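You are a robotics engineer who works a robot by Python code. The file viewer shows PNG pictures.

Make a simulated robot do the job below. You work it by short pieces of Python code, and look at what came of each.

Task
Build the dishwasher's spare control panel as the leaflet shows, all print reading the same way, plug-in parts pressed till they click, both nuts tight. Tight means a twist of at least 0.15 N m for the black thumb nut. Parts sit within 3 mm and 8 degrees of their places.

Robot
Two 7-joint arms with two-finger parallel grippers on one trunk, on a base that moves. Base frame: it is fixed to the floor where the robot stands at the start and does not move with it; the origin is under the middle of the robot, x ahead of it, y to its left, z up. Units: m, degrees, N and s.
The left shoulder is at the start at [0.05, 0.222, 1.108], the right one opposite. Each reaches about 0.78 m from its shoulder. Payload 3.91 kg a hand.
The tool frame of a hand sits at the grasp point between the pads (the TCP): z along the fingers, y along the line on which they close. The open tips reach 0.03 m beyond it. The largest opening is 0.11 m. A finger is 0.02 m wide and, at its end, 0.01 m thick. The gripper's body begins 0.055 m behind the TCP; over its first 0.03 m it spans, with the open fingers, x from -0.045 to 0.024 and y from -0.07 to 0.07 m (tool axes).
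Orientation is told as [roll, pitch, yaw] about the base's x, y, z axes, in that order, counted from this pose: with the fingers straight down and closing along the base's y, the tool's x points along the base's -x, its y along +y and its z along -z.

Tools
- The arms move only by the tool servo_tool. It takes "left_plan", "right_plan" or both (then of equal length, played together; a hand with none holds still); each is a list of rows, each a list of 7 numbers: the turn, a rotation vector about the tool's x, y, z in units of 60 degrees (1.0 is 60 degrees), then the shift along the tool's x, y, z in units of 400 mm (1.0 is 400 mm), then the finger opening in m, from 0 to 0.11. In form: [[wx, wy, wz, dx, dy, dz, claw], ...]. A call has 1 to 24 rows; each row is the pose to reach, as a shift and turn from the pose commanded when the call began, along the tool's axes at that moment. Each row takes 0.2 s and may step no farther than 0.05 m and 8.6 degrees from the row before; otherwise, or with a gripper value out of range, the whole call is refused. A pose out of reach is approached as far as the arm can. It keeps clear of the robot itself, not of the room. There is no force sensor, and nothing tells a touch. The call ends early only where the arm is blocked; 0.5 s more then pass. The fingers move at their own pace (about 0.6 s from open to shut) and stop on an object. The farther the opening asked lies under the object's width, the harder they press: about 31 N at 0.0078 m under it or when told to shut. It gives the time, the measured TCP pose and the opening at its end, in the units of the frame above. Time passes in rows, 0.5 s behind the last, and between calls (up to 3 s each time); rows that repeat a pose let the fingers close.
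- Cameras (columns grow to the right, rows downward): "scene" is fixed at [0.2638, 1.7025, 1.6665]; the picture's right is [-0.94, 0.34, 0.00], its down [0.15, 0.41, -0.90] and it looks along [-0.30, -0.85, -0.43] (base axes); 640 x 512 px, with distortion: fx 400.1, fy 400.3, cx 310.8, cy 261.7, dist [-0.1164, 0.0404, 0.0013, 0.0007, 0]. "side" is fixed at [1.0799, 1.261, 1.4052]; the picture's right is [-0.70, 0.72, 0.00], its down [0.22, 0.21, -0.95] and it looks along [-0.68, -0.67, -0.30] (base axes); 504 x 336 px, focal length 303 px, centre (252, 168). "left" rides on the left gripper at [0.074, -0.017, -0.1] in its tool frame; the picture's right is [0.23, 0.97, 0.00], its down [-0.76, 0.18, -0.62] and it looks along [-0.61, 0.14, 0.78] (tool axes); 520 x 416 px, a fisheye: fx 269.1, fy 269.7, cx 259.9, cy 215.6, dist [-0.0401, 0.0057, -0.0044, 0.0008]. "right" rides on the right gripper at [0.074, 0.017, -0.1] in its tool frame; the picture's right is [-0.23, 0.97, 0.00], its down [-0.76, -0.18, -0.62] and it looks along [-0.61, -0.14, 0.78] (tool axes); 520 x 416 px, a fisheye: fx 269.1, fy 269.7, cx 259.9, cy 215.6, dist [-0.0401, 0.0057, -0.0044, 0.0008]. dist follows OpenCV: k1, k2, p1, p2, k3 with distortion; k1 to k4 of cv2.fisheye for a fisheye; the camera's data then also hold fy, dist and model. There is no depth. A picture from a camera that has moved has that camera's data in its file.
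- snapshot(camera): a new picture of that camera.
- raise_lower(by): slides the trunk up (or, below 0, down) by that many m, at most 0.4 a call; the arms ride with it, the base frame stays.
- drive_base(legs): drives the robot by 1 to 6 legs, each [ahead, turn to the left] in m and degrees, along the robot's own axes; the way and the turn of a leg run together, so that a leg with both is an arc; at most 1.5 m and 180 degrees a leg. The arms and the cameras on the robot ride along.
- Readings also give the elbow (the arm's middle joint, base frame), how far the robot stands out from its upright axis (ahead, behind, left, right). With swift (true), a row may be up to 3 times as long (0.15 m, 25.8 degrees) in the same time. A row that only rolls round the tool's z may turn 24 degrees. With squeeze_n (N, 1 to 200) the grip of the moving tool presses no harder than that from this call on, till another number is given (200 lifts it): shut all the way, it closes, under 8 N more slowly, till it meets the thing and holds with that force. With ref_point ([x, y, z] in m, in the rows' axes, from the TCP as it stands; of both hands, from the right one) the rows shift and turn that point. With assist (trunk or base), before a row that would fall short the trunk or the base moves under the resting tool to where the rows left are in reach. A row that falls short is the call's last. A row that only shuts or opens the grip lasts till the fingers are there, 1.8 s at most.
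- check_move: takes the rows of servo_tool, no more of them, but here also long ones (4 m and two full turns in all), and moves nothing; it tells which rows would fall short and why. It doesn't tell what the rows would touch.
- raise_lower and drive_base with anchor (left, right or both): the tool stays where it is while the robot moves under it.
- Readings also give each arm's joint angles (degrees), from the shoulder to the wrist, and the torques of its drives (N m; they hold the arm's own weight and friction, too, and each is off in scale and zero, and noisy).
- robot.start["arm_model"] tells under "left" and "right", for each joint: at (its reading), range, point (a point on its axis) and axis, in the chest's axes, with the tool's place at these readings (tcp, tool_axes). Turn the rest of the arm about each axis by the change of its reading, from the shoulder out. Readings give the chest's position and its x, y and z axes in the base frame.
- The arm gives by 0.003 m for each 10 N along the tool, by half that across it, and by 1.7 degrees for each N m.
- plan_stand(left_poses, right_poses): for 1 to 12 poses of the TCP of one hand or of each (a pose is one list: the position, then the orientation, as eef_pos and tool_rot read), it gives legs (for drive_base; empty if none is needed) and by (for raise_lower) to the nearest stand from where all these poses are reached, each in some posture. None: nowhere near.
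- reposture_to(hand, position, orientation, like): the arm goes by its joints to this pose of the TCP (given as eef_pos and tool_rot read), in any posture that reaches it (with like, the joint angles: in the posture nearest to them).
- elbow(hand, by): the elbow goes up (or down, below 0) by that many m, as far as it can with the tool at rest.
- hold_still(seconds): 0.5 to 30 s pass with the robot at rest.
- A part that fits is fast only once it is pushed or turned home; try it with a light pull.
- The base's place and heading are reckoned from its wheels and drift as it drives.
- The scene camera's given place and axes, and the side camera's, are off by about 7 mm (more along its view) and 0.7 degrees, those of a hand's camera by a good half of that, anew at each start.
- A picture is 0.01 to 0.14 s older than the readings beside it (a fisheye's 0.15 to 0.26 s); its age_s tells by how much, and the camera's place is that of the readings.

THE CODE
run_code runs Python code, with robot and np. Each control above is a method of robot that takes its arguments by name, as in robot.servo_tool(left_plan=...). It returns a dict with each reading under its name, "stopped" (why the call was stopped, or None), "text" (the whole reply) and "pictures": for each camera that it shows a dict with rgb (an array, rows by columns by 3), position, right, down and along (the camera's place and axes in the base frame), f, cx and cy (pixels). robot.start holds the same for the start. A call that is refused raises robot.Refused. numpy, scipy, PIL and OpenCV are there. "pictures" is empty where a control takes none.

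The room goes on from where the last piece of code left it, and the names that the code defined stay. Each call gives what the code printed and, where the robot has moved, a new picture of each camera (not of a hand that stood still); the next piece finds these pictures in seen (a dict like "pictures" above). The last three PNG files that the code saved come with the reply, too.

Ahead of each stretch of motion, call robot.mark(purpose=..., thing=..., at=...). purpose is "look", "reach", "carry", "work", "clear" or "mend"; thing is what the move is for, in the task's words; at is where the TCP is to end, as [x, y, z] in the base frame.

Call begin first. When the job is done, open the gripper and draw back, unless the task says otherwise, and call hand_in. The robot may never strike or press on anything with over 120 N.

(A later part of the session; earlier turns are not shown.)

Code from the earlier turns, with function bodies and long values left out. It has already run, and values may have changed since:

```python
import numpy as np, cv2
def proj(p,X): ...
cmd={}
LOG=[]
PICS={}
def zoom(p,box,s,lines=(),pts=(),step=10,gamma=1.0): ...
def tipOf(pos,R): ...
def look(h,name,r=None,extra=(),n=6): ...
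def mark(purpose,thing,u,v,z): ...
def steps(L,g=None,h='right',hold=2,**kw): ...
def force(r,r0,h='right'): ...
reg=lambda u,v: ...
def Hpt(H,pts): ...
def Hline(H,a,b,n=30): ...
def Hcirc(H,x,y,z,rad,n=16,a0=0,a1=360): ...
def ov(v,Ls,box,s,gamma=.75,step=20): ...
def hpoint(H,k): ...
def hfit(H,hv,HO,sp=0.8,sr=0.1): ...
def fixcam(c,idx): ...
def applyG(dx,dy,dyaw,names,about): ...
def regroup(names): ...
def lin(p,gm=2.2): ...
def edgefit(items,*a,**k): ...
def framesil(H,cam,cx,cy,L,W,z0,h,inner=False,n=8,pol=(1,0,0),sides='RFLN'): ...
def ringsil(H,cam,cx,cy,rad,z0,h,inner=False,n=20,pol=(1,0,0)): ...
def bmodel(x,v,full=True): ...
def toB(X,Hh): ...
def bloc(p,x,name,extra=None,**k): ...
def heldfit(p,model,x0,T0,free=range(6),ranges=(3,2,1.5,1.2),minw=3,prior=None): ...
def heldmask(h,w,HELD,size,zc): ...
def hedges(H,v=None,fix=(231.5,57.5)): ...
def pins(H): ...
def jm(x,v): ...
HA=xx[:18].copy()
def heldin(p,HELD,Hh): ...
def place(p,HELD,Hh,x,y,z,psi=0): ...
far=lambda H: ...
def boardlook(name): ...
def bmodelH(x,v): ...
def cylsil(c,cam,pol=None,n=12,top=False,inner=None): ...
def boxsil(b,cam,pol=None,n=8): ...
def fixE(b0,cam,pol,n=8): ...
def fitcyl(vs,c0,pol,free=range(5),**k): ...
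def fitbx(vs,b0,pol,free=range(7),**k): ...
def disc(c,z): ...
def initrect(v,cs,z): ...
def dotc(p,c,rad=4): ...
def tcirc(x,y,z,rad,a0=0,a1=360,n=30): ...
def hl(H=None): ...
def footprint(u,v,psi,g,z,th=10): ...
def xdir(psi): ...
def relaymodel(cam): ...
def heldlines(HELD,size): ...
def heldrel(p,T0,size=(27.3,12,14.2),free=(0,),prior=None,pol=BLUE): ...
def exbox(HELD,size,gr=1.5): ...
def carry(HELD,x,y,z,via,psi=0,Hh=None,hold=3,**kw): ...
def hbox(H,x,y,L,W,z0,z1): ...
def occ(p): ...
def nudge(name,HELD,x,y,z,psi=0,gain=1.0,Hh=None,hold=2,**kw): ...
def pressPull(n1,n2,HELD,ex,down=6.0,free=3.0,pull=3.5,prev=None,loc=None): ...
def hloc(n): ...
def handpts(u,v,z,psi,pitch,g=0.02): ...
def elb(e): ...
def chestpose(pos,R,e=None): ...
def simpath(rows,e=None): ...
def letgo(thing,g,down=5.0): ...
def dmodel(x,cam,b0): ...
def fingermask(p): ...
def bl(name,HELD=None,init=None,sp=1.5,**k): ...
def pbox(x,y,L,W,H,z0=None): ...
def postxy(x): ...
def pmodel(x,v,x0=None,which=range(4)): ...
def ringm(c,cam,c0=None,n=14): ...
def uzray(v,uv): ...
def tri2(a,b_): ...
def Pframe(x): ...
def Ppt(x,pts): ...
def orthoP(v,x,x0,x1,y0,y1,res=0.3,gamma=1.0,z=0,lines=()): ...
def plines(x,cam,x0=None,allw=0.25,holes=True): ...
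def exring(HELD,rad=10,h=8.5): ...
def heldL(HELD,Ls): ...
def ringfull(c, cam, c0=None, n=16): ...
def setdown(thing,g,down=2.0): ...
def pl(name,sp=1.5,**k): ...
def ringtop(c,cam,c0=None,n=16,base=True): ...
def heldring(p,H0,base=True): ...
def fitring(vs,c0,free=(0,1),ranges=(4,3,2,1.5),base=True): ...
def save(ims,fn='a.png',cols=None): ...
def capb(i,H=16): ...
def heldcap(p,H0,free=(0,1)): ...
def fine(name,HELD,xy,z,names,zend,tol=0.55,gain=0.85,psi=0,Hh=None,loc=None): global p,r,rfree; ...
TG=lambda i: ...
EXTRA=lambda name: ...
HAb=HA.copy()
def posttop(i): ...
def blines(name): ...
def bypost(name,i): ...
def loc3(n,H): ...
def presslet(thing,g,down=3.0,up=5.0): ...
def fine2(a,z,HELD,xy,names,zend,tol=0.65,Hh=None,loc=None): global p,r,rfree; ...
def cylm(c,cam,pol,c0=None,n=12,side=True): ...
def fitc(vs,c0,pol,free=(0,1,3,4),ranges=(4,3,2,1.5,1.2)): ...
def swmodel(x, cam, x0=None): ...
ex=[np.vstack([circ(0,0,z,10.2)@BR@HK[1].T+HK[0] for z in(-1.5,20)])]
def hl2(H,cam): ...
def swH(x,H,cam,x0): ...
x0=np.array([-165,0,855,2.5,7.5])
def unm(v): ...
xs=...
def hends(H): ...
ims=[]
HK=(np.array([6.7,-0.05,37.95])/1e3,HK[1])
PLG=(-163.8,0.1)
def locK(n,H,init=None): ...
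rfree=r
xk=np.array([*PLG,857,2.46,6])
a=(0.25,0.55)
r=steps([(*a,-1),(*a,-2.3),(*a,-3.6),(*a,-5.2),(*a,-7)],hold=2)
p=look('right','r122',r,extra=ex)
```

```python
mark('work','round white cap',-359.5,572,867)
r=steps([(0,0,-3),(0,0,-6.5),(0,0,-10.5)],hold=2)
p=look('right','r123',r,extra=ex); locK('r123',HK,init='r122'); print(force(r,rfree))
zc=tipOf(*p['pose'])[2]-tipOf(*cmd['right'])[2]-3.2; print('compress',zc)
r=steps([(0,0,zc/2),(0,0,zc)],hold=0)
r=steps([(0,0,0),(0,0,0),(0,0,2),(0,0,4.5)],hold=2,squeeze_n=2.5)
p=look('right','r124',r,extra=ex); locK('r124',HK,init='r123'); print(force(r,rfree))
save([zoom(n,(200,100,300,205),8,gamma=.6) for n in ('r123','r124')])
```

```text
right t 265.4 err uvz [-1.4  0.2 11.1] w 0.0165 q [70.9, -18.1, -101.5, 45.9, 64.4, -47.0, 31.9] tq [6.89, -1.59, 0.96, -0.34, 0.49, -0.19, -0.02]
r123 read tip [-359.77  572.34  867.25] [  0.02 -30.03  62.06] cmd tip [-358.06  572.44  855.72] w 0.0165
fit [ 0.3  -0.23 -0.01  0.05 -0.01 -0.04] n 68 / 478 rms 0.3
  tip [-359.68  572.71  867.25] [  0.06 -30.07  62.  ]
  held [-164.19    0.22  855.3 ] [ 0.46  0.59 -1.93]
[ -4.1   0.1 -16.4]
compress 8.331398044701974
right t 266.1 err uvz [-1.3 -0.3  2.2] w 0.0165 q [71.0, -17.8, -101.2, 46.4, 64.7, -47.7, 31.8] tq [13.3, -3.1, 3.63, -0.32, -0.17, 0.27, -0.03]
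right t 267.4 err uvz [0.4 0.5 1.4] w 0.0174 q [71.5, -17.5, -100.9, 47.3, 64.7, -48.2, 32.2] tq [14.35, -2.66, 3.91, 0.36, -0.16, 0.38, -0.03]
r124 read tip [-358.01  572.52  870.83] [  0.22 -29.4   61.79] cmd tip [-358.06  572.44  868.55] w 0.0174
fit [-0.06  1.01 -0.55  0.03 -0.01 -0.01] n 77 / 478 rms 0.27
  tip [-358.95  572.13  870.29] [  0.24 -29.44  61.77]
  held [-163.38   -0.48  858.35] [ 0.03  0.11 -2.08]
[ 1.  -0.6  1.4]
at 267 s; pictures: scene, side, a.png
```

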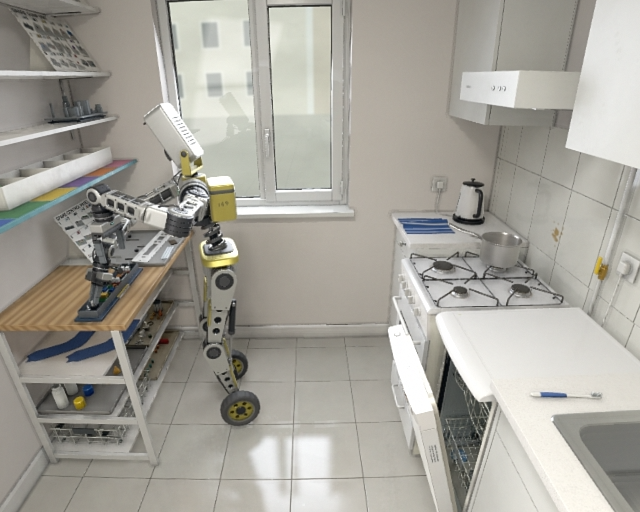

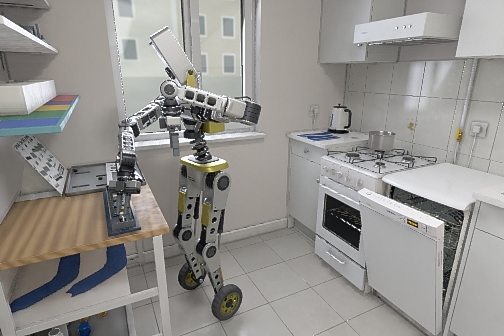

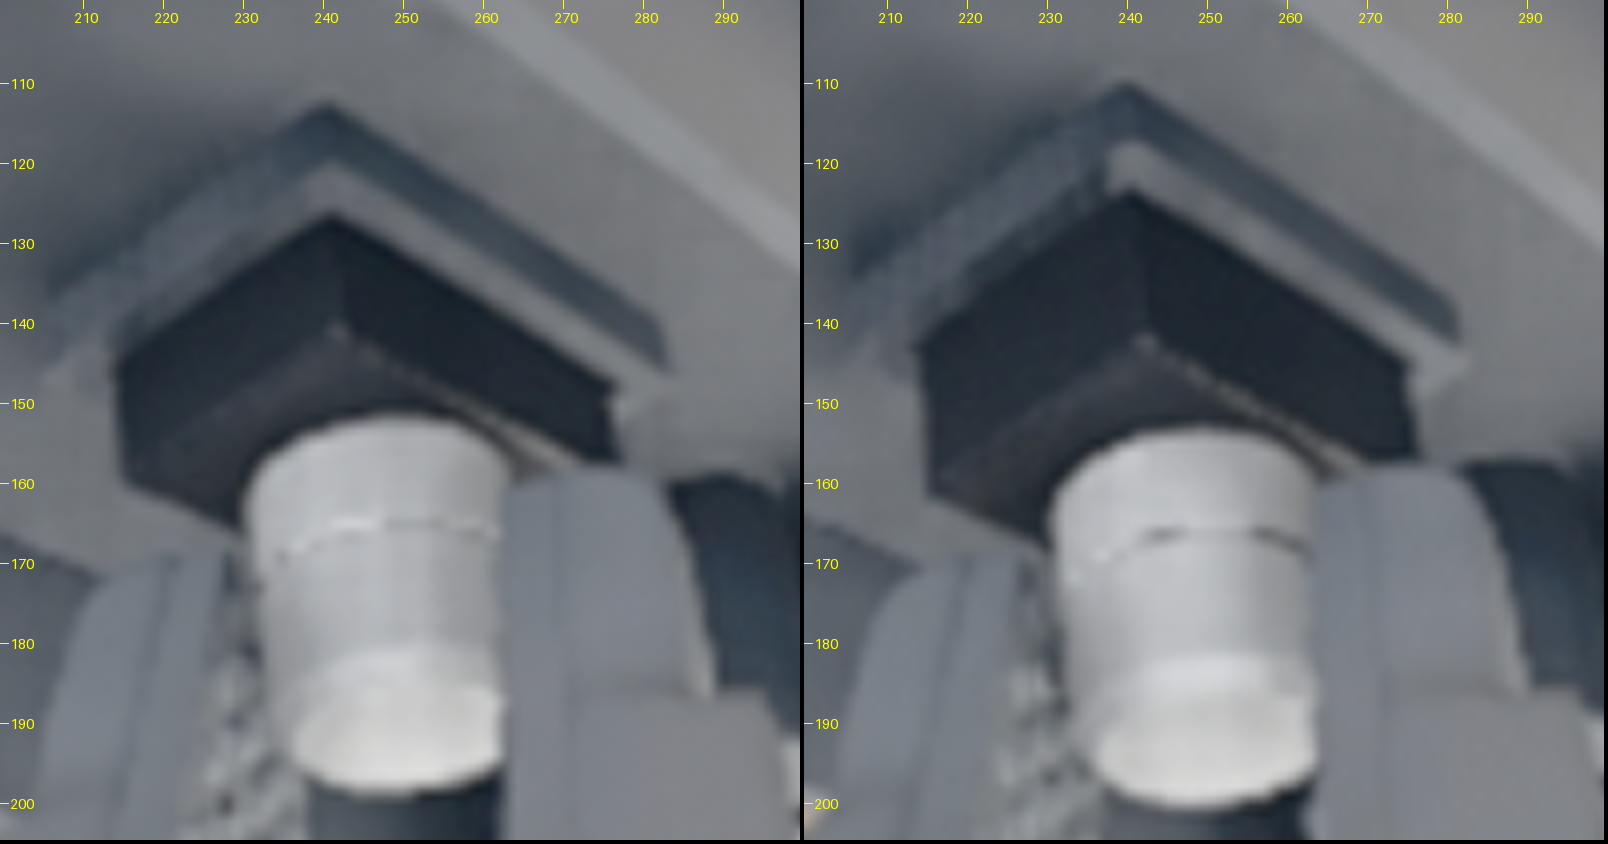

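```python
def swband(n,xr=(246,258)):
    q=PICS[n]; g=(q['rgb'].astype(float)/255)**2.1; g=g.mean(2); out=[]
    for x in range(*xr):
        col=g[95:165,x]; yy=np.arange(95,165); f=np.interp(np.arange(95,164,.05),yy,col); Y=np.arange(95,164,.05)
        # darkest run
        sm=np.convolve(col,np.ones(7)/7,'same'); k=np.argmin(np.where((yy>100)&(yy<150),sm,9)); lo=sm[k]; y0=yy[k]
        up=Y[(Y<y0)&(f>lo+0.5*(col[max(0,k-12):k].max()-lo))].max()
        top=col[k:k+14]; j=next(i for i in range(1,13) if top[i]>lo*1.8 and top[i]>=top[i+1]); dn=Y[(Y>y0)&(f>lo+0.5*(top[j]-lo))].min()
        out.append((up,dn))
    out=np.array(out); return out[:,0].mean().round(2),out[:,1].mean().round(2),np.median(out[:,1]-out[:,0]).round(2)
for n in ('r120','r121','r122','r123','r124'):
    try: print(n,swband(n,(245,253)))
    except Exception as e: print(n,e)
for cm,e in LOG:
    if 35<e['t']<48: print(e['t'],tipOf(*cm['right']).round(1),e['right_grip_width'],e['right_joint torques'])
save([zoom(n,(200,125,300,225),4.5,gamma=.55) for n in ('r17_1','r18','r19','r20','r21_0','r21_1','r22')],cols=4)
```

```text
r120 (np.float64(105.36), np.float64(118.05), np.float64(12.65))
r121 (np.float64(117.11), np.float64(130.84), np.float64(13.7))
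r122 (np.float64(127.37), np.float64(142.07), np.float64(14.7))
r123 (np.float64(129.24), np.float64(144.24), np.float64(14.97))
r124 
36.1 [-358.   574.3  831.8] 0.021 [5.44, -1.37, -0.13, -1.08, -0.4, 2.16, -0.02]
36.9 [-357.5  574.3  845.8] 0.0211 [15.87, -2.01, 5.53, 0.06, 0.21, 0.89, -0.06]
37.9 [-357.5  574.3  850.3] 0.022 [17.38, -1.41, 5.8, 0.65, 0.34, 0.42, 0.03]
38.9 [-357.5  574.3  846. ] 0.022 [14.73, -1.22, 4.38, 1.1, 0.45, 0.22, 0.03]
40.1 [-357.5  574.8  850.5] 0.028 [16.23, 0.19, 4.92, 0.38, 0.02, 0.0, 0.03]
40.9 [-357.5  574.8  850.5] 0.0208 [16.1, -0.78, 4.7, 0.4, 0.11, 0.05, 0.03]
41.8 [-357.5  575.6  844.5] 0.0208 [12.7, -1.34, 3.26, 0.34, 0.1, 0.59, 0.05]
42.9 [-356.5  575.6  835.5] 0.0208 [5.06, -0.56, -0.57, -0.13, 0.12, 0.64, 0.05]
43.6 [-357.5  575.6  849.5] 0.0208 [16.03, 1.53, 4.7, -0.07, -0.27, -0.35, 0.02]
44.7 [-357.5  575.6  854.5] 0.0221 [19.29, 1.36, 5.74, -0.51, -0.52, -0.05, -0.01]
47.3 [-290.  580.  925.] 0.0747 [15.39, -0.54, 5.45, -0.56, 0.06, -0.07, -0.04]
at 267 s; pictures: a.png
```

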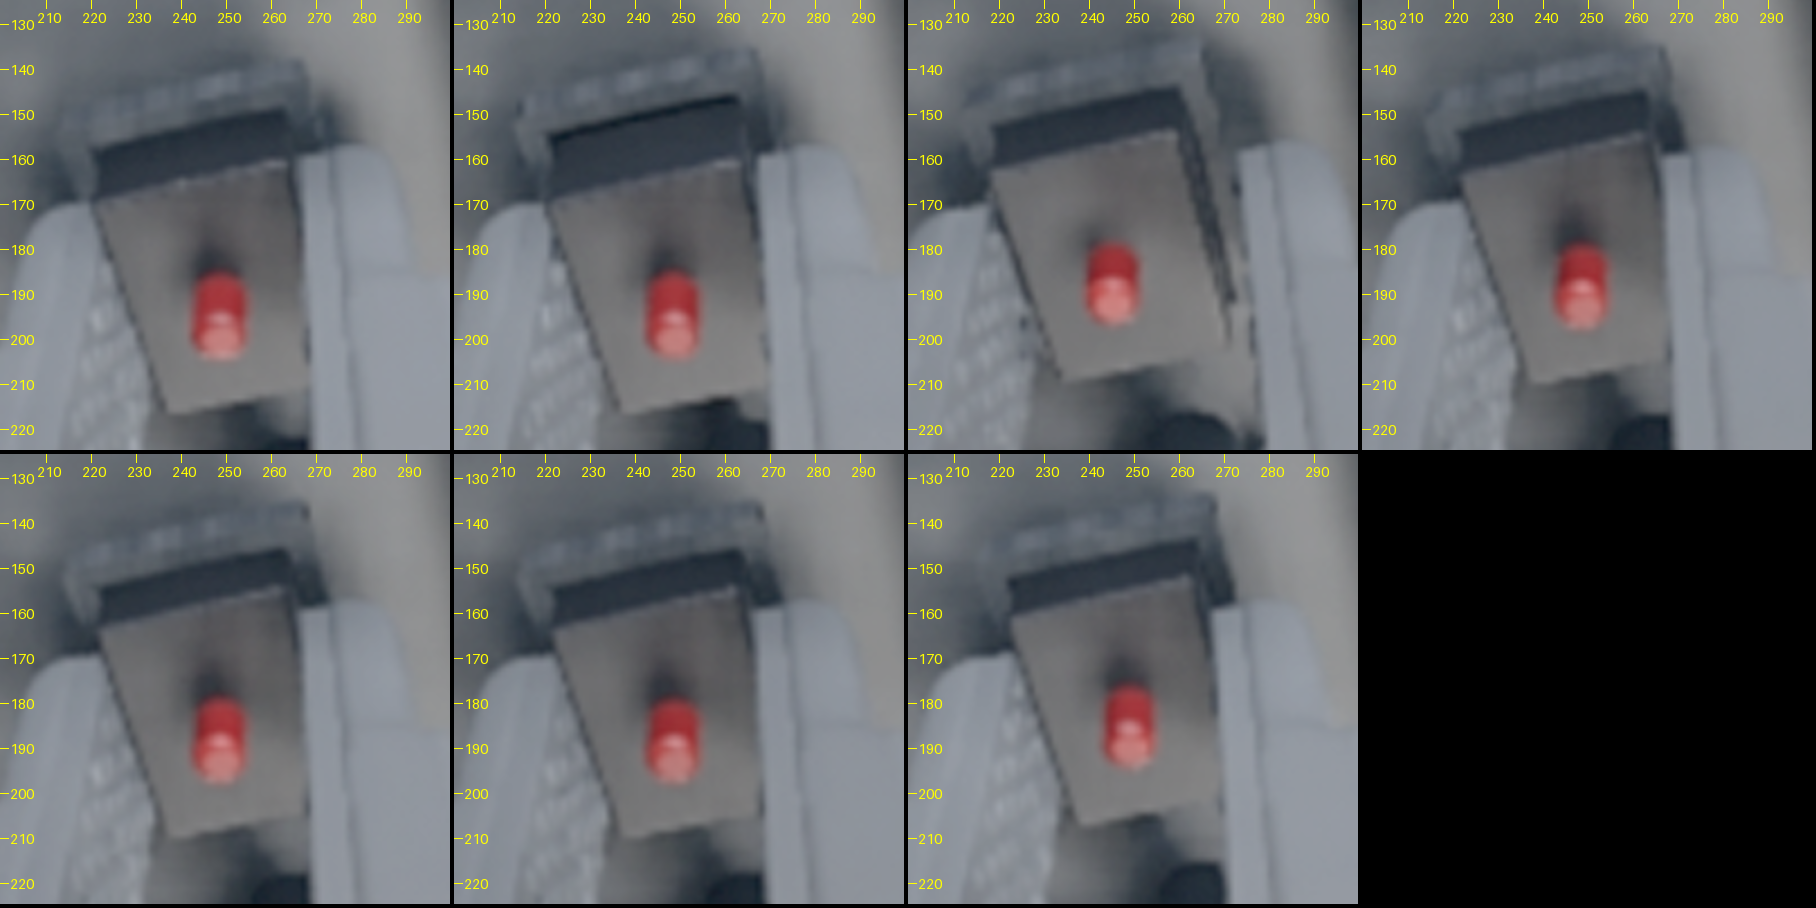

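```python
mark('mend','switch',-359.5,572,867)
r=steps([(0,0,0),(0,0,0),(-0.3,0,1),(-0.3,0,2)],hold=2,squeeze_n=200)
p=look('right','r125',r,extra=ex); locK('r125',HK,init='r124'); print(force(r,rfree))
r=steps([(-.3,0.1,-2.5),(-.3,0.1,-5),(-.3,0.1,-7)],hold=2)
p=look('right','r126',r,extra=ex); locK('r126',HK,init='r124'); print(force(r,rfree))
def swband(n,xr=(244,250)):
    q=PICS[n]; g=((q['rgb'].astype(float)/255)**2.1).mean(2); out=[]
    for x in range(*xr):
        yy=np.arange(95,165); col=g[95:165,x]; Y=np.arange(95,164,.05); f=np.interp(Y,yy,col)
        sm=np.convolve(col,np.ones(9)/9,'same'); k=np.argmin(np.where((yy>100)&(yy<146),sm,9)); lo=sm[k]; y0=yy[k]
        up=Y[(Y<y0)&(f>lo+0.5*(col[max(0,k-16):k].max()-lo))].max(); dn=Y[(Y>y0)&(f>lo*1.9)].min(); out.append((up,dn))
    out=np.array(out); return out[:,0].mean().round(2),out[:,1].mean().round(2),np.median(out[:,1]-out[:,0]).round(2)
for n in ('r121','r122','r123','r124','r125','r126'): print(n,swband(n))
save([zoom(n,(200,100,300,205),8,gamma=.6) for n in ('r125','r126')])
```

```text
right t 268.7 err uvz [-1.2 -1.3  0.9] w 0.0161 q [71.6, -17.7, -100.7, 47.0, 64.8, -48.4, 32.0] tq [13.74, -3.31, 3.79, 0.26, -0.26, 0.49, 0.06]
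r125 read tip [-359.32  571.45  871.85] [  0.27 -29.35  61.79] cmd tip [-358.36  572.44  870.55] w 0.0161
fit [ 1.04  0.23  0.88  0.   -0.01  0.01] n 68 / 478 rms 0.25
  tip [-359.9   572.35  872.73] [  0.27 -29.36  61.8 ]
  held [-164.31   -0.24  860.79] [-0.03  0.05 -2.03]
[-1.  -0.3 -0.5]
right t 269.8 err uvz [-1.   0.6  7.6] w 0.0161 q [71.3, -17.7, -100.7, 46.9, 64.3, -47.7, 32.1] tq [9.34, -2.29, 1.58, 0.15, 0.16, 0.04, -0.01]
r126 read tip [-359.39  573.1   871.72] [  0.44 -29.9   61.78] cmd tip [-358.66  572.54  863.55] w 0.0161
fit [-0.34  0.94  0.05  0.03 -0.02  0.  ] n 68 / 478 rms 0.3
  tip [-360.17  572.46  871.78] [  0.45 -29.93  61.77]
  held [-164.7    -0.09  859.83] [ 0.1   0.63 -1.96]
[ -3.   -0.1 -10.8]
r121 (np.float64(115.86), np.float64(128.37), np.float64(12.57))
r122 (np.float64(126.24), np.float64(139.88), np.float64(13.7))
r123 (np.float64(128.05), np.float64(142.12), np.float64(14.15))
r124 (np.float64(125.68), np.float64(142.94), np.float64(17.35))
r125 (np.float64(122.12), np.float64(143.11), np.float64(20.87))
r126 (np.float64(123.09), np.float64(142.97), np.float64(20.0))
at 270 s; pictures: scene, side, a.png
```

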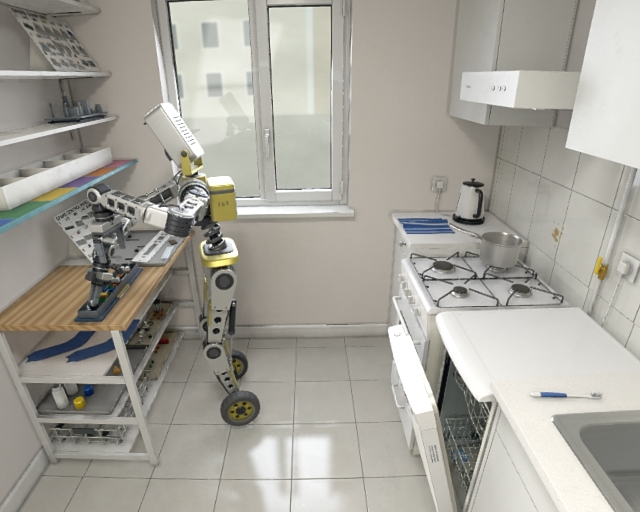

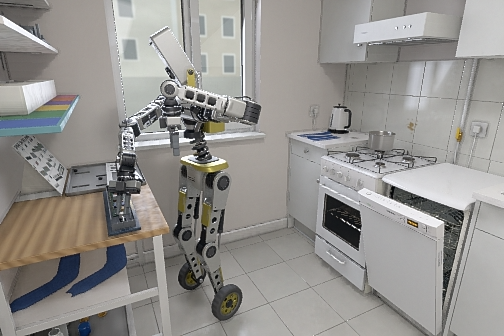

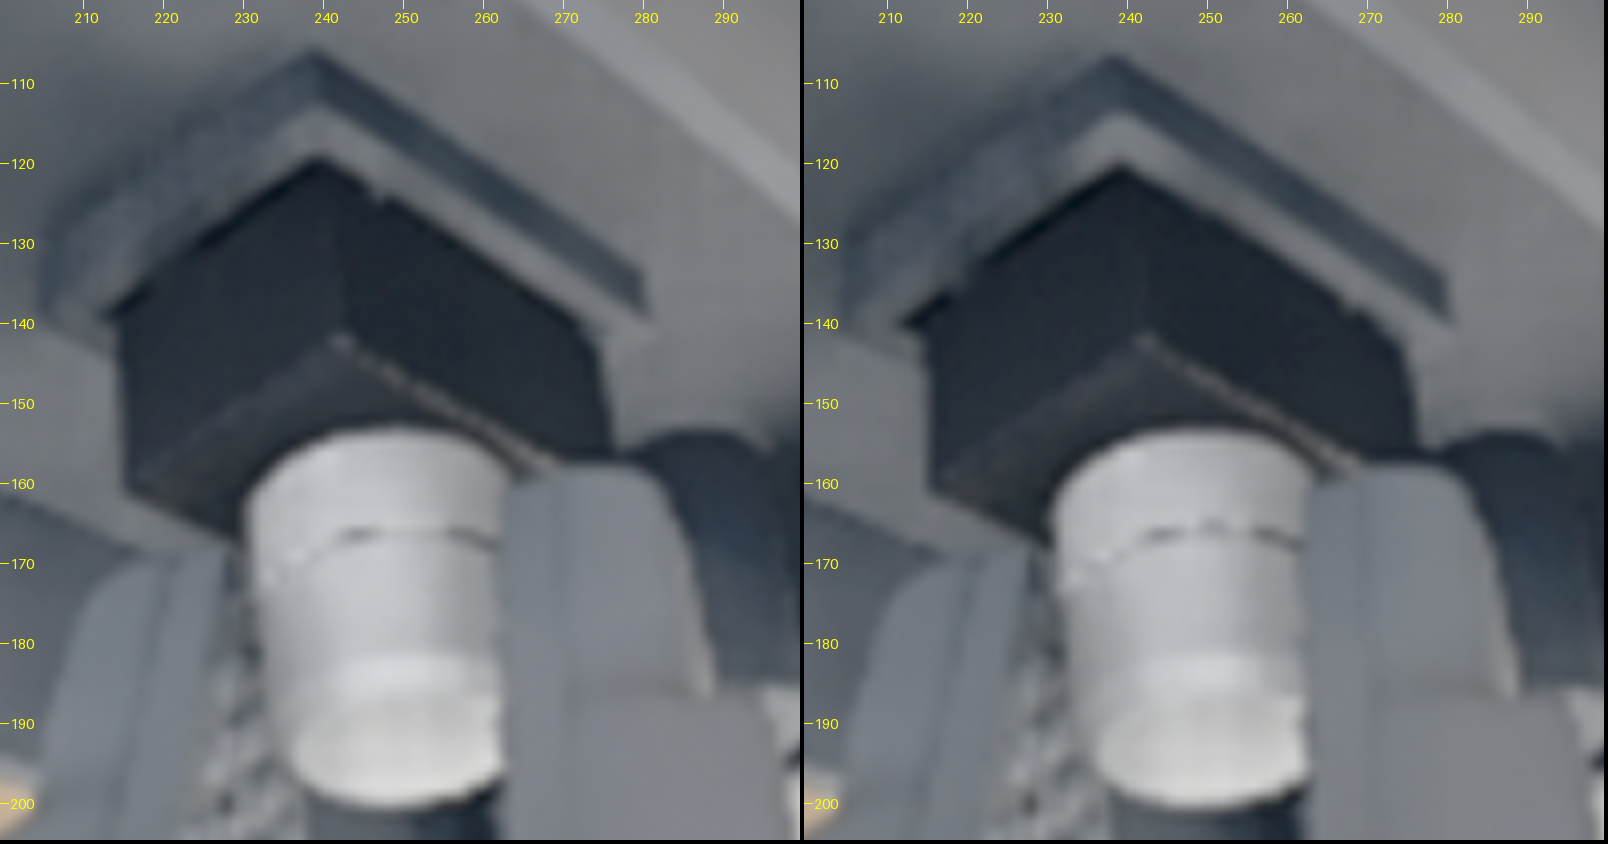

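```python
r=steps([(0.3,-.1,3),(0.8,-.25,4.5),(1.3,-.4,4.3),(1.5,-.4,3.5),(1.5,-.4,2.5)],hold=2)
p=look('right','r127',r,extra=ex); locK('r127',HK,init='r126'); print(force(r,rfree)); print(swband('r127'))
save([zoom(n,(200,100,300,205),8,gamma=.6) for n in ('r126','r127')])
```

```text
right t 271.3 err uvz [-0.5  0.6  3.5] w 0.0161 q [71.1, -17.4, -100.7, 47.0, 64.3, -48.1, 32.0] tq [13.71, -3.22, 3.7, 0.25, -0.23, 0.29, 0.03]
r127 read tip [-357.87  572.68  869.45] [  0.24 -29.46  61.82] cmd tip [-357.16  572.14  866.05] w 0.0161
fit [ 0.27  0.43 -0.6   0.04 -0.01 -0.01] n 73 / 478 rms 0.27
  tip [-358.38  572.78  868.86] [  0.27 -29.5   61.8 ]
  held [-162.81    0.15  856.92] [ 0.03  0.17 -2.03]
[ 0.4 -0.8  0.2]
(np.float64(126.3), np.float64(142.82), np.float64(16.65))
at 271 s; pictures: scene, right, side, a.png
```

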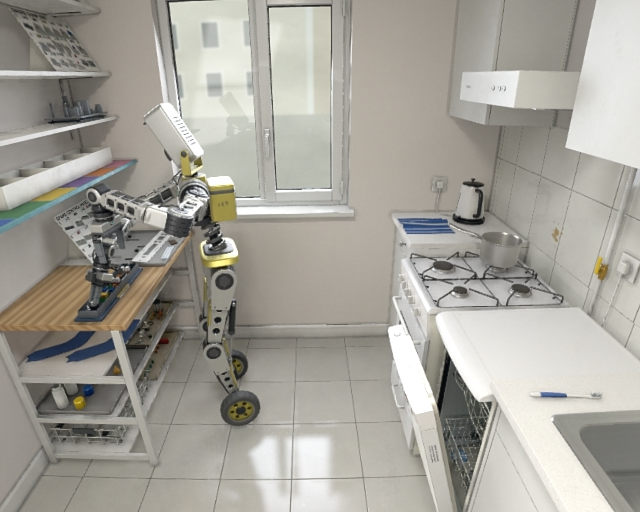

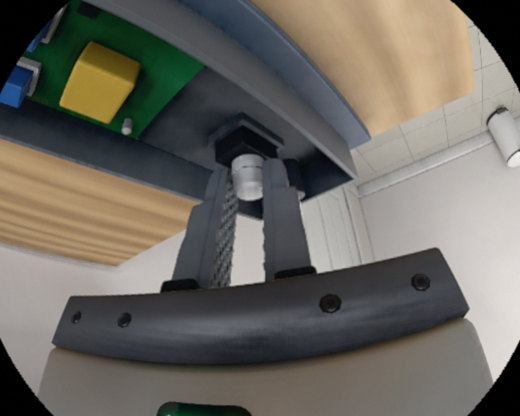

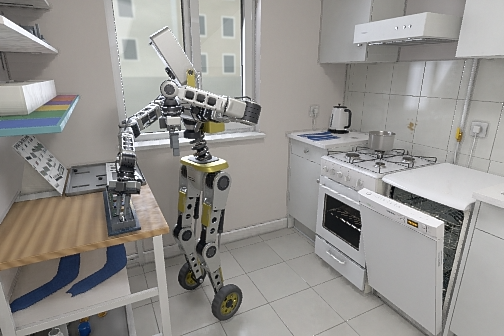

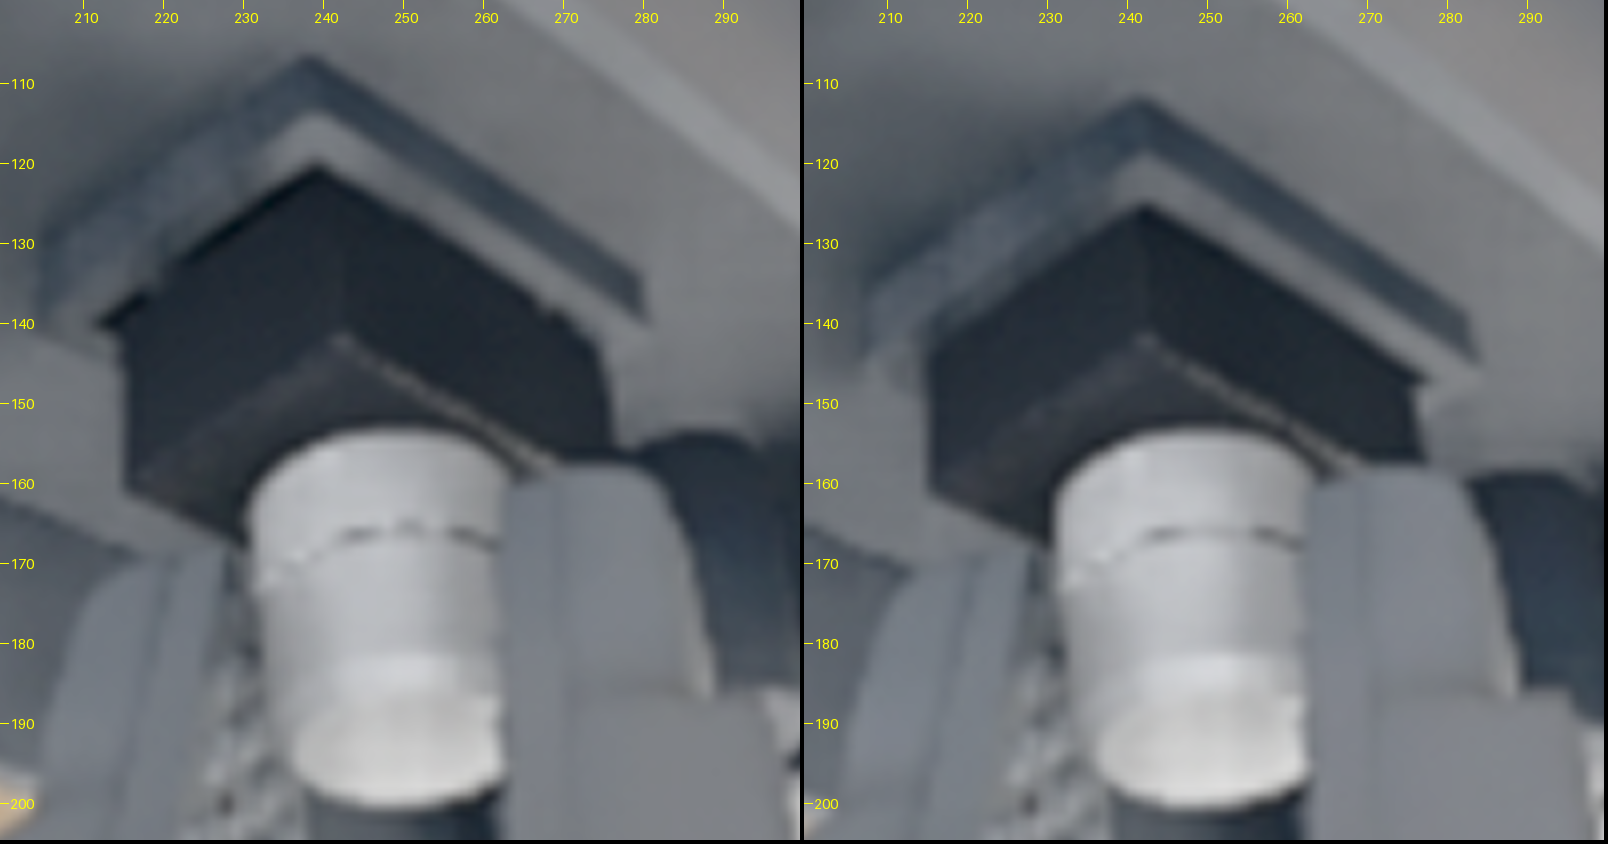

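```python
r=steps([(-0.3,-0.2,-2.2)],hold=2)
p=look('right','r128',r,extra=ex); locK('r128',HK,init='r127'); print(force(r,rfree)); print(swband('r128'))
r=steps([(0.2,0,-3),(0.4,0,-6.5),(0.6,0,-10)],hold=2)
p=look('right','r129',r,extra=ex); locK('r129',HK,init='r128'); print(force(r,rfree)); print(swband('r129'))
save([zoom(n,(200,100,300,205),8,gamma=.6) for n in ('r128','r129')])
```

```text
right t 272.0 err uvz [0.7 0.4 3.5] w 0.0161 q [71.0, -17.5, -100.8, 47.0, 64.1, -48.0, 32.2] tq [13.11, -2.91, 3.19, 0.65, -0.1, 0.28, 0.04]
r128 read tip [-357.8   571.99  867.53] [  0.27 -29.5   61.76] cmd tip [-357.46  571.94  863.85] w 0.0161
fit [ 0.64  0.36  0.46 -0.01  0.    0.01] n 67 / 478 rms 0.25
  tip [-358.36  572.46  867.99] [  0.26 -29.49  61.77]
  held [-162.8    -0.17  856.05] [ 0.03  0.17 -2.06]
[ 0.2 -1.  -1.2]
(np.float64(128.0), np.float64(142.93), np.float64(14.95))
right t 273.1 err uvz [-1.3 -0.7 10.1] w 0.0167 q [70.3, -17.7, -101.0, 46.5, 63.1, -47.0, 32.3] tq [6.25, -1.71, 0.56, -0.01, 0.71, -0.62, 0.0]
r129 read tip [-358.47  571.49  864.61] [  0.01 -30.19  62.04] cmd tip [-356.86  571.94  853.85] w 0.0167
fit [ 0.88  0.49  0.81  0.04 -0.02 -0.04] n 69 / 478 rms 0.29
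  tip [-359.24  572.15  865.43] [  0.03 -30.23  61.99]
  held [-163.8    -0.34  853.47] [ 0.56  0.72 -1.95]
[ -1.1  -1.9 -15.7]
(np.float64(131.56), np.float64(144.43), np.float64(12.95))
at 273 s; pictures: scene, right, side, a.png
```

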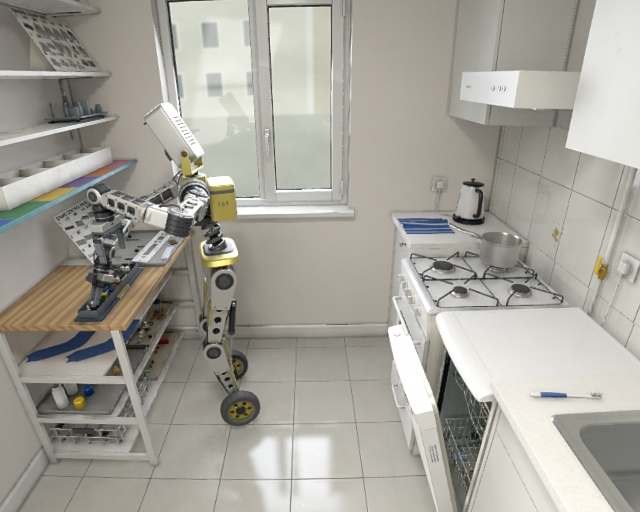

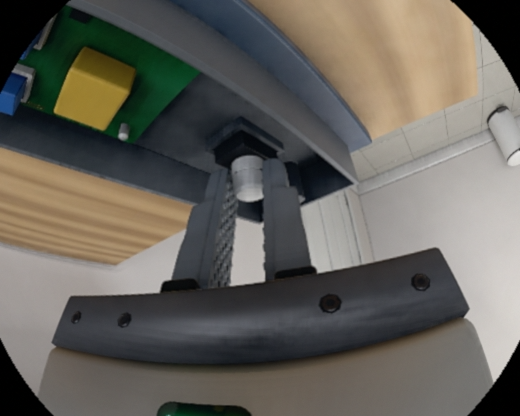

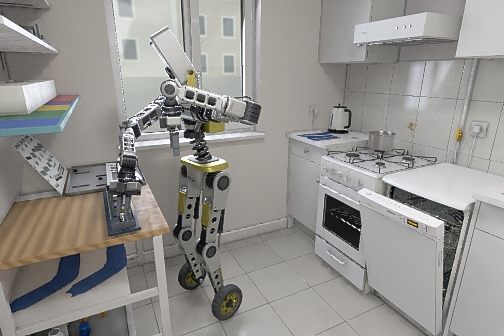

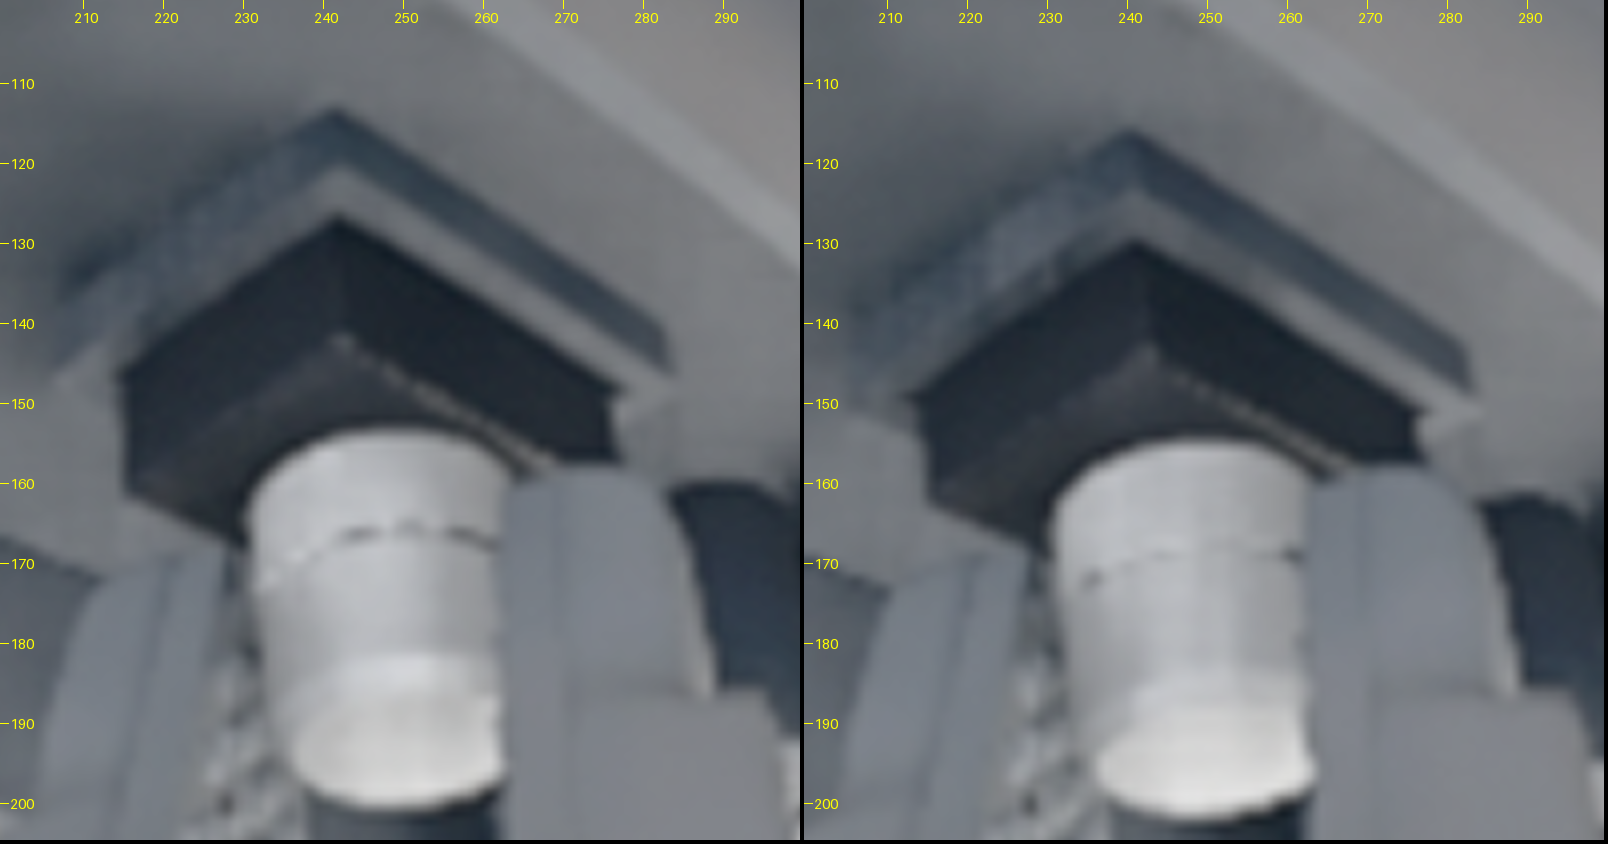

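```python
import inspect
save([cv2.resize(PICS['r129']['rgb'],None,fx=2,fy=2,interpolation=cv2.INTER_CUBIC)],'a.png')
s=robot.snapshot(camera='scene'); print(s.keys() if isinstance(s,dict) else s)
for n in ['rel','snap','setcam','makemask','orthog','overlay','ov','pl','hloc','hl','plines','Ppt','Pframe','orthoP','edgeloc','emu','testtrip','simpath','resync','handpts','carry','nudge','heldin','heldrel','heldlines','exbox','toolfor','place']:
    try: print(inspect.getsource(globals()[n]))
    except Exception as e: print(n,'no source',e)
```

```text
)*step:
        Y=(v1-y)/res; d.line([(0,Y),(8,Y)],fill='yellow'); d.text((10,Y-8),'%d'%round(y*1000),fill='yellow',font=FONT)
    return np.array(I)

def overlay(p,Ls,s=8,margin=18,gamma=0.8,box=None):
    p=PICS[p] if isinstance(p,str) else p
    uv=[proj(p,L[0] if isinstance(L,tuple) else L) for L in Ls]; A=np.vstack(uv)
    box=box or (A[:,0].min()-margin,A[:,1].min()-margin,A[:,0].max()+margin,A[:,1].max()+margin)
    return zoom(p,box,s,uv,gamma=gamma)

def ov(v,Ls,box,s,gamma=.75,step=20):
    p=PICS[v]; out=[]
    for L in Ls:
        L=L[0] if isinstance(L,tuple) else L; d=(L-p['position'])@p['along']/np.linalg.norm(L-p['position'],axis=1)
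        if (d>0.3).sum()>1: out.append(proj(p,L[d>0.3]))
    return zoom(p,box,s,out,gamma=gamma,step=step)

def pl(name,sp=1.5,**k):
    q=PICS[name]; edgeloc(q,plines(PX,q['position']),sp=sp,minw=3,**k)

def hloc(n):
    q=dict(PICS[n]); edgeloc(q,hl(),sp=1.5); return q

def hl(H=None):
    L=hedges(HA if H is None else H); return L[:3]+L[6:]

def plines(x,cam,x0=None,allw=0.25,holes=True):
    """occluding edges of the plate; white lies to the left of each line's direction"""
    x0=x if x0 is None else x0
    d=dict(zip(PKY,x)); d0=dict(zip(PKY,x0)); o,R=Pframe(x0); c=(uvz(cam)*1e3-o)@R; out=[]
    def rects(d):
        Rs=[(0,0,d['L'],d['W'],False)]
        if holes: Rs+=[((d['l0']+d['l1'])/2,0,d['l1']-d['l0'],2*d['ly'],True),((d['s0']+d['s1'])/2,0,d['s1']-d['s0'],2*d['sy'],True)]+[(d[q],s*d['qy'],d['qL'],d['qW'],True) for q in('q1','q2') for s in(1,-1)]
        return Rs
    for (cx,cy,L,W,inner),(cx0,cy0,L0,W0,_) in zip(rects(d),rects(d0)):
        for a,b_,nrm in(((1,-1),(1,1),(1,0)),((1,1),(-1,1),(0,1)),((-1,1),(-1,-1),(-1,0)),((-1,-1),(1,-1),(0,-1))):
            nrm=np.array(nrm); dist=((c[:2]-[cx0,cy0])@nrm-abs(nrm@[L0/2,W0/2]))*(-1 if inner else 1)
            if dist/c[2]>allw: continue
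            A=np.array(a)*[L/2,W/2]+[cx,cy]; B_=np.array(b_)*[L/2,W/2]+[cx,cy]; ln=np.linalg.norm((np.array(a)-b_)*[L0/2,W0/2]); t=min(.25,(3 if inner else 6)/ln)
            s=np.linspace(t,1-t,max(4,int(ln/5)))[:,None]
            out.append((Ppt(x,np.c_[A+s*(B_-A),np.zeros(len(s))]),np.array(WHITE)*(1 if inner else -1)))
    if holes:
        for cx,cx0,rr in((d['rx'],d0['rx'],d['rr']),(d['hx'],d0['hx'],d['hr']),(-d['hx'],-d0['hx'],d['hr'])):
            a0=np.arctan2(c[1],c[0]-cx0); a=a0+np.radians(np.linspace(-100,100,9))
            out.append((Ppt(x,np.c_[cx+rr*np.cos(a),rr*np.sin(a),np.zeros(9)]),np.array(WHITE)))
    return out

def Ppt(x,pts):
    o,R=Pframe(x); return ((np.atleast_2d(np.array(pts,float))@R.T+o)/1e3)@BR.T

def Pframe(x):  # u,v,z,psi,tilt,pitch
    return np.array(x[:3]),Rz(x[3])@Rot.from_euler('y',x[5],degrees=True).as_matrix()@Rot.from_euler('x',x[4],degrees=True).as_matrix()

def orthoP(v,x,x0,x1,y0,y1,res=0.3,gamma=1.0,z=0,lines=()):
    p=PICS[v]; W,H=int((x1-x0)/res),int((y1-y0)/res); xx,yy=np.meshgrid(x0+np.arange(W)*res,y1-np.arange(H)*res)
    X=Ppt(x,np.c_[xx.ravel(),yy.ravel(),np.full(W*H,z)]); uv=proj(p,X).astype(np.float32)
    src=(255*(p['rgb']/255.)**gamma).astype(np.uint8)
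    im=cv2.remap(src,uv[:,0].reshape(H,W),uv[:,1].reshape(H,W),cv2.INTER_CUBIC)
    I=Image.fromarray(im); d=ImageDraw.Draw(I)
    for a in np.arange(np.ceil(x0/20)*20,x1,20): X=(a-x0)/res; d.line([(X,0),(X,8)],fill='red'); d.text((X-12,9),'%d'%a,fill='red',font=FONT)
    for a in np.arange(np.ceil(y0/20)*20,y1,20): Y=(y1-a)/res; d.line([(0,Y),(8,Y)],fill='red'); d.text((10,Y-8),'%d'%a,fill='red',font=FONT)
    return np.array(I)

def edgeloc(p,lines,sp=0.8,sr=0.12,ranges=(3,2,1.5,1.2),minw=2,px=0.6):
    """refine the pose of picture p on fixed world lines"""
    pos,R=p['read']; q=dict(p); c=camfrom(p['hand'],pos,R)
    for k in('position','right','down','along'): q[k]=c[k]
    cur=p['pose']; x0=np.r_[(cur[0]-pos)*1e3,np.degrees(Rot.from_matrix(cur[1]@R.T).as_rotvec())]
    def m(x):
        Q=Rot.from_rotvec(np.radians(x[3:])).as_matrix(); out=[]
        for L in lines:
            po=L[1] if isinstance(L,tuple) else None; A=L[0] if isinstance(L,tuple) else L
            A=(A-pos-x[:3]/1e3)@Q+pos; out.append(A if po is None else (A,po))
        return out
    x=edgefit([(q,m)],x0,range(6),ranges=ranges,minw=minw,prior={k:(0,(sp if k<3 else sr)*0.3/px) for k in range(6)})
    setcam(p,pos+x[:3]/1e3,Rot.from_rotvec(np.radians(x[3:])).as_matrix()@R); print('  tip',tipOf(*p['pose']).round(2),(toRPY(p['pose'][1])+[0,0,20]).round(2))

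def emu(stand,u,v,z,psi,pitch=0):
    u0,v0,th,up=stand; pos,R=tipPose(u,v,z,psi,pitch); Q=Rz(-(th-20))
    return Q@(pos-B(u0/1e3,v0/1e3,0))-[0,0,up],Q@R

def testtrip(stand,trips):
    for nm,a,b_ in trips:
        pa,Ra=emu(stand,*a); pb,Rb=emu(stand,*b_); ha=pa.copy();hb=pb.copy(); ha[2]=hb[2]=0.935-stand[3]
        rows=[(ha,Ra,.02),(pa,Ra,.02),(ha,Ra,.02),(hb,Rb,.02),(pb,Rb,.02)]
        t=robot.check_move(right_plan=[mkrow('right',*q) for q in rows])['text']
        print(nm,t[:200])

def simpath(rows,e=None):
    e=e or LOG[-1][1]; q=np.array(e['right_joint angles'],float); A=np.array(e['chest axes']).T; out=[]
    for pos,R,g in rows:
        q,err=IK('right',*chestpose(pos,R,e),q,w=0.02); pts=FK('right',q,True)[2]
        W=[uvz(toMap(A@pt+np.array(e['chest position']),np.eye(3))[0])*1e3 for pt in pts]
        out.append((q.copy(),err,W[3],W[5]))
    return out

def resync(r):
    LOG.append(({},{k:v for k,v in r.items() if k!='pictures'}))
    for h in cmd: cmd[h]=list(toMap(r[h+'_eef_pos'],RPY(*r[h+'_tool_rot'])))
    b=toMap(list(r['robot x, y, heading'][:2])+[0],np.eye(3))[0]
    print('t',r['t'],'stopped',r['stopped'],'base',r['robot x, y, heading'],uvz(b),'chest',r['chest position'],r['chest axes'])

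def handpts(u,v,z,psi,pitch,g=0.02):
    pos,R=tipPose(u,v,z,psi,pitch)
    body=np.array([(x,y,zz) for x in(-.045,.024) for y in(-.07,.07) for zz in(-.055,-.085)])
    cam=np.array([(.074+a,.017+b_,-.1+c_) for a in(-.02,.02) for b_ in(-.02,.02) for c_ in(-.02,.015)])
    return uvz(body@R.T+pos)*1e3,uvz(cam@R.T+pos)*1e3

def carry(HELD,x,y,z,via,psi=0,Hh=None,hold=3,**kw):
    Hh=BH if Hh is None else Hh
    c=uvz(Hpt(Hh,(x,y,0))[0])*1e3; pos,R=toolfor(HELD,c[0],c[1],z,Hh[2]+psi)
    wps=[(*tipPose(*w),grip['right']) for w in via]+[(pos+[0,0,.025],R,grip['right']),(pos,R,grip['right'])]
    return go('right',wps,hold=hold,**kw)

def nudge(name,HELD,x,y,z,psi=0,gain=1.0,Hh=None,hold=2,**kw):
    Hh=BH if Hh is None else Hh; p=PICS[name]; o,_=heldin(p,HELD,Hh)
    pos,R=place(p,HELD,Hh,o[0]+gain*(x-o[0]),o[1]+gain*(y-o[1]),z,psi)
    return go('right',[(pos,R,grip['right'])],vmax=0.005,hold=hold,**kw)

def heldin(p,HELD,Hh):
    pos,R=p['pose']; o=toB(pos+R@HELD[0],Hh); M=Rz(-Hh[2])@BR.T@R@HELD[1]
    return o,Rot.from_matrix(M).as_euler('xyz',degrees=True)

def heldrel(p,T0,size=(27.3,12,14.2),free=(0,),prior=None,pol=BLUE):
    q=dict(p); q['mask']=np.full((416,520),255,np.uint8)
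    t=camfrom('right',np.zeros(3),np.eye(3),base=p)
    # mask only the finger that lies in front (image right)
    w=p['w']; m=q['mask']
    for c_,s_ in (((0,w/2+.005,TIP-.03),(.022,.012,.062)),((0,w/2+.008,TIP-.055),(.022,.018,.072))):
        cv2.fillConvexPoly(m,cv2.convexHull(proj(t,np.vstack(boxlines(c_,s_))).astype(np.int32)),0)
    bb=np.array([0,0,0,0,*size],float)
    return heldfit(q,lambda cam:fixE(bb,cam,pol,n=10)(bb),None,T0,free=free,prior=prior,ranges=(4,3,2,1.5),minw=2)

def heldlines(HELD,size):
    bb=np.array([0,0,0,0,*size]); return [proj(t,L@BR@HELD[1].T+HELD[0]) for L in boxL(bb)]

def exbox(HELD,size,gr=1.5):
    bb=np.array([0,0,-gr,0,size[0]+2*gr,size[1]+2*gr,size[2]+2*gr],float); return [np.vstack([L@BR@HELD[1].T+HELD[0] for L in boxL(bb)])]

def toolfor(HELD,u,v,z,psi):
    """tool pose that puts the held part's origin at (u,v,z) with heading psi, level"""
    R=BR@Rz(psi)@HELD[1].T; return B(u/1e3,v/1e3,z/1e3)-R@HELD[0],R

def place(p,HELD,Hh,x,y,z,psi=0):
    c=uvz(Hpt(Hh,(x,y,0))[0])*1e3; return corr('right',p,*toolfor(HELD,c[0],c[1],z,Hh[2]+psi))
at 273 s; pictures: a.png
```

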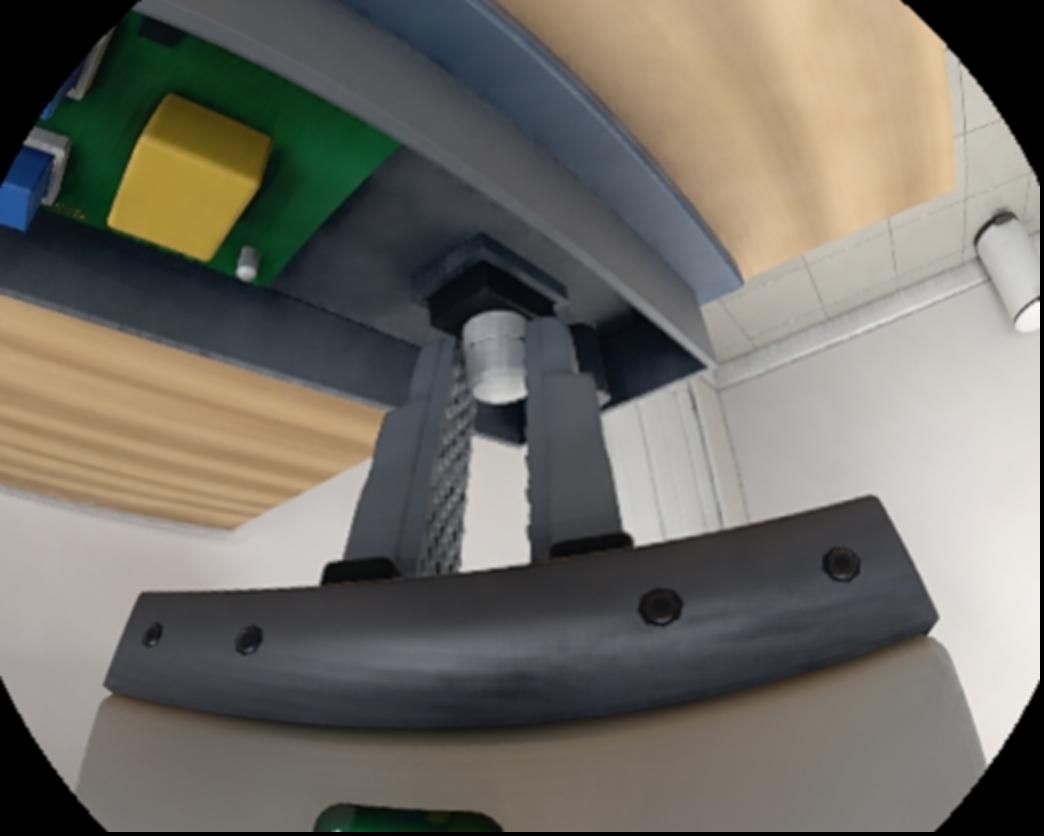

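```python
t0=tipOf(*cmd['right']); mark('work','round cap',t0[0],t0[1],t0[2]+12)
r=steps([(0,0,4),(0,0,8.0)],hold=0)
r=steps([(0,0,0)],hold=4,squeeze_n=1.0)
p=look('right','r130',r); print(swband('r130'))
print(force(r,rfree))
```

```text
right t 273.9 err uvz [-1.  -0.5  2.5] w 0.0167 q [71.7, -17.7, -102.7, 46.8, 65.7, -46.7, 32.6] tq [11.76, -2.83, 2.76, -0.15, -0.03, -0.09, 0.01]
right t 274.9 err uvz [-0.7 -0.8  2.1] w 0.0178 q [71.7, -17.9, -102.8, 46.6, 65.6, -47.0, 32.6] tq [12.17, -2.95, 2.93, -0.19, -0.09, 0.03, 0.03]
r130 read tip [-357.93  571.12  864.4 ] [ -0.1  -29.51  62.05] cmd tip [-356.86  571.94  861.85] w 0.0178
(np.float64(132.3), np.float64(145.62), np.float64(13.42))
[ 0.1 -0.7 -3.4]
at 275 s; pictures: scene, side
```

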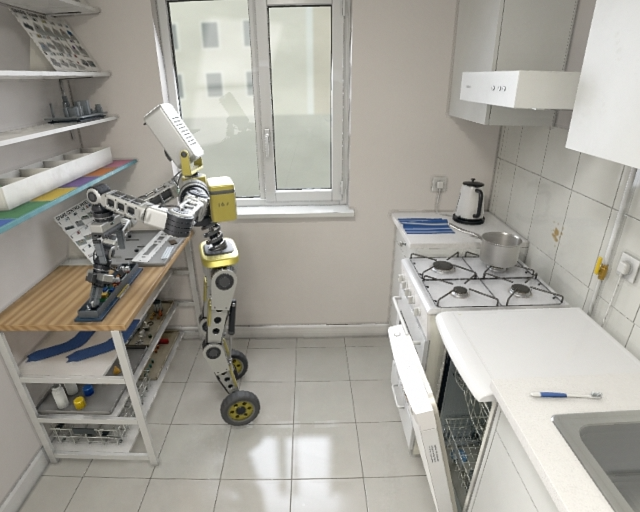

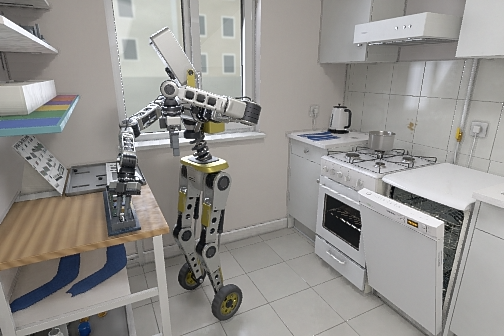

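```python
r=steps([(0,0,2.5),(0,0,5.0)],hold=2)
p=look('right','r131',r); print(swband('r131'))
print(force(r,rfree))
save([zoom(n,(180,90,320,240),6,gamma=.7) for n in ('r130','r131')],'a.png')
```

```text
right t 275.8 err uvz [-0.5 -0.7  2.7] w 0.0173 q [72.3, -17.4, -102.5, 47.9, 65.5, -47.7, 33.2] tq [14.43, -2.76, 3.8, 0.22, -0.24, 0.42, 0.01]
r131 read tip [-357.16  571.41  869.66] [ -0.2  -29.31  62.12] cmd tip [-356.86  571.94  866.85] w 0.0173
(np.float64(127.57), np.float64(145.28), np.float64(17.77))
[ 0.4 -0.3  1.1]
at 276 s; pictures: scene, right, side, a.png
```

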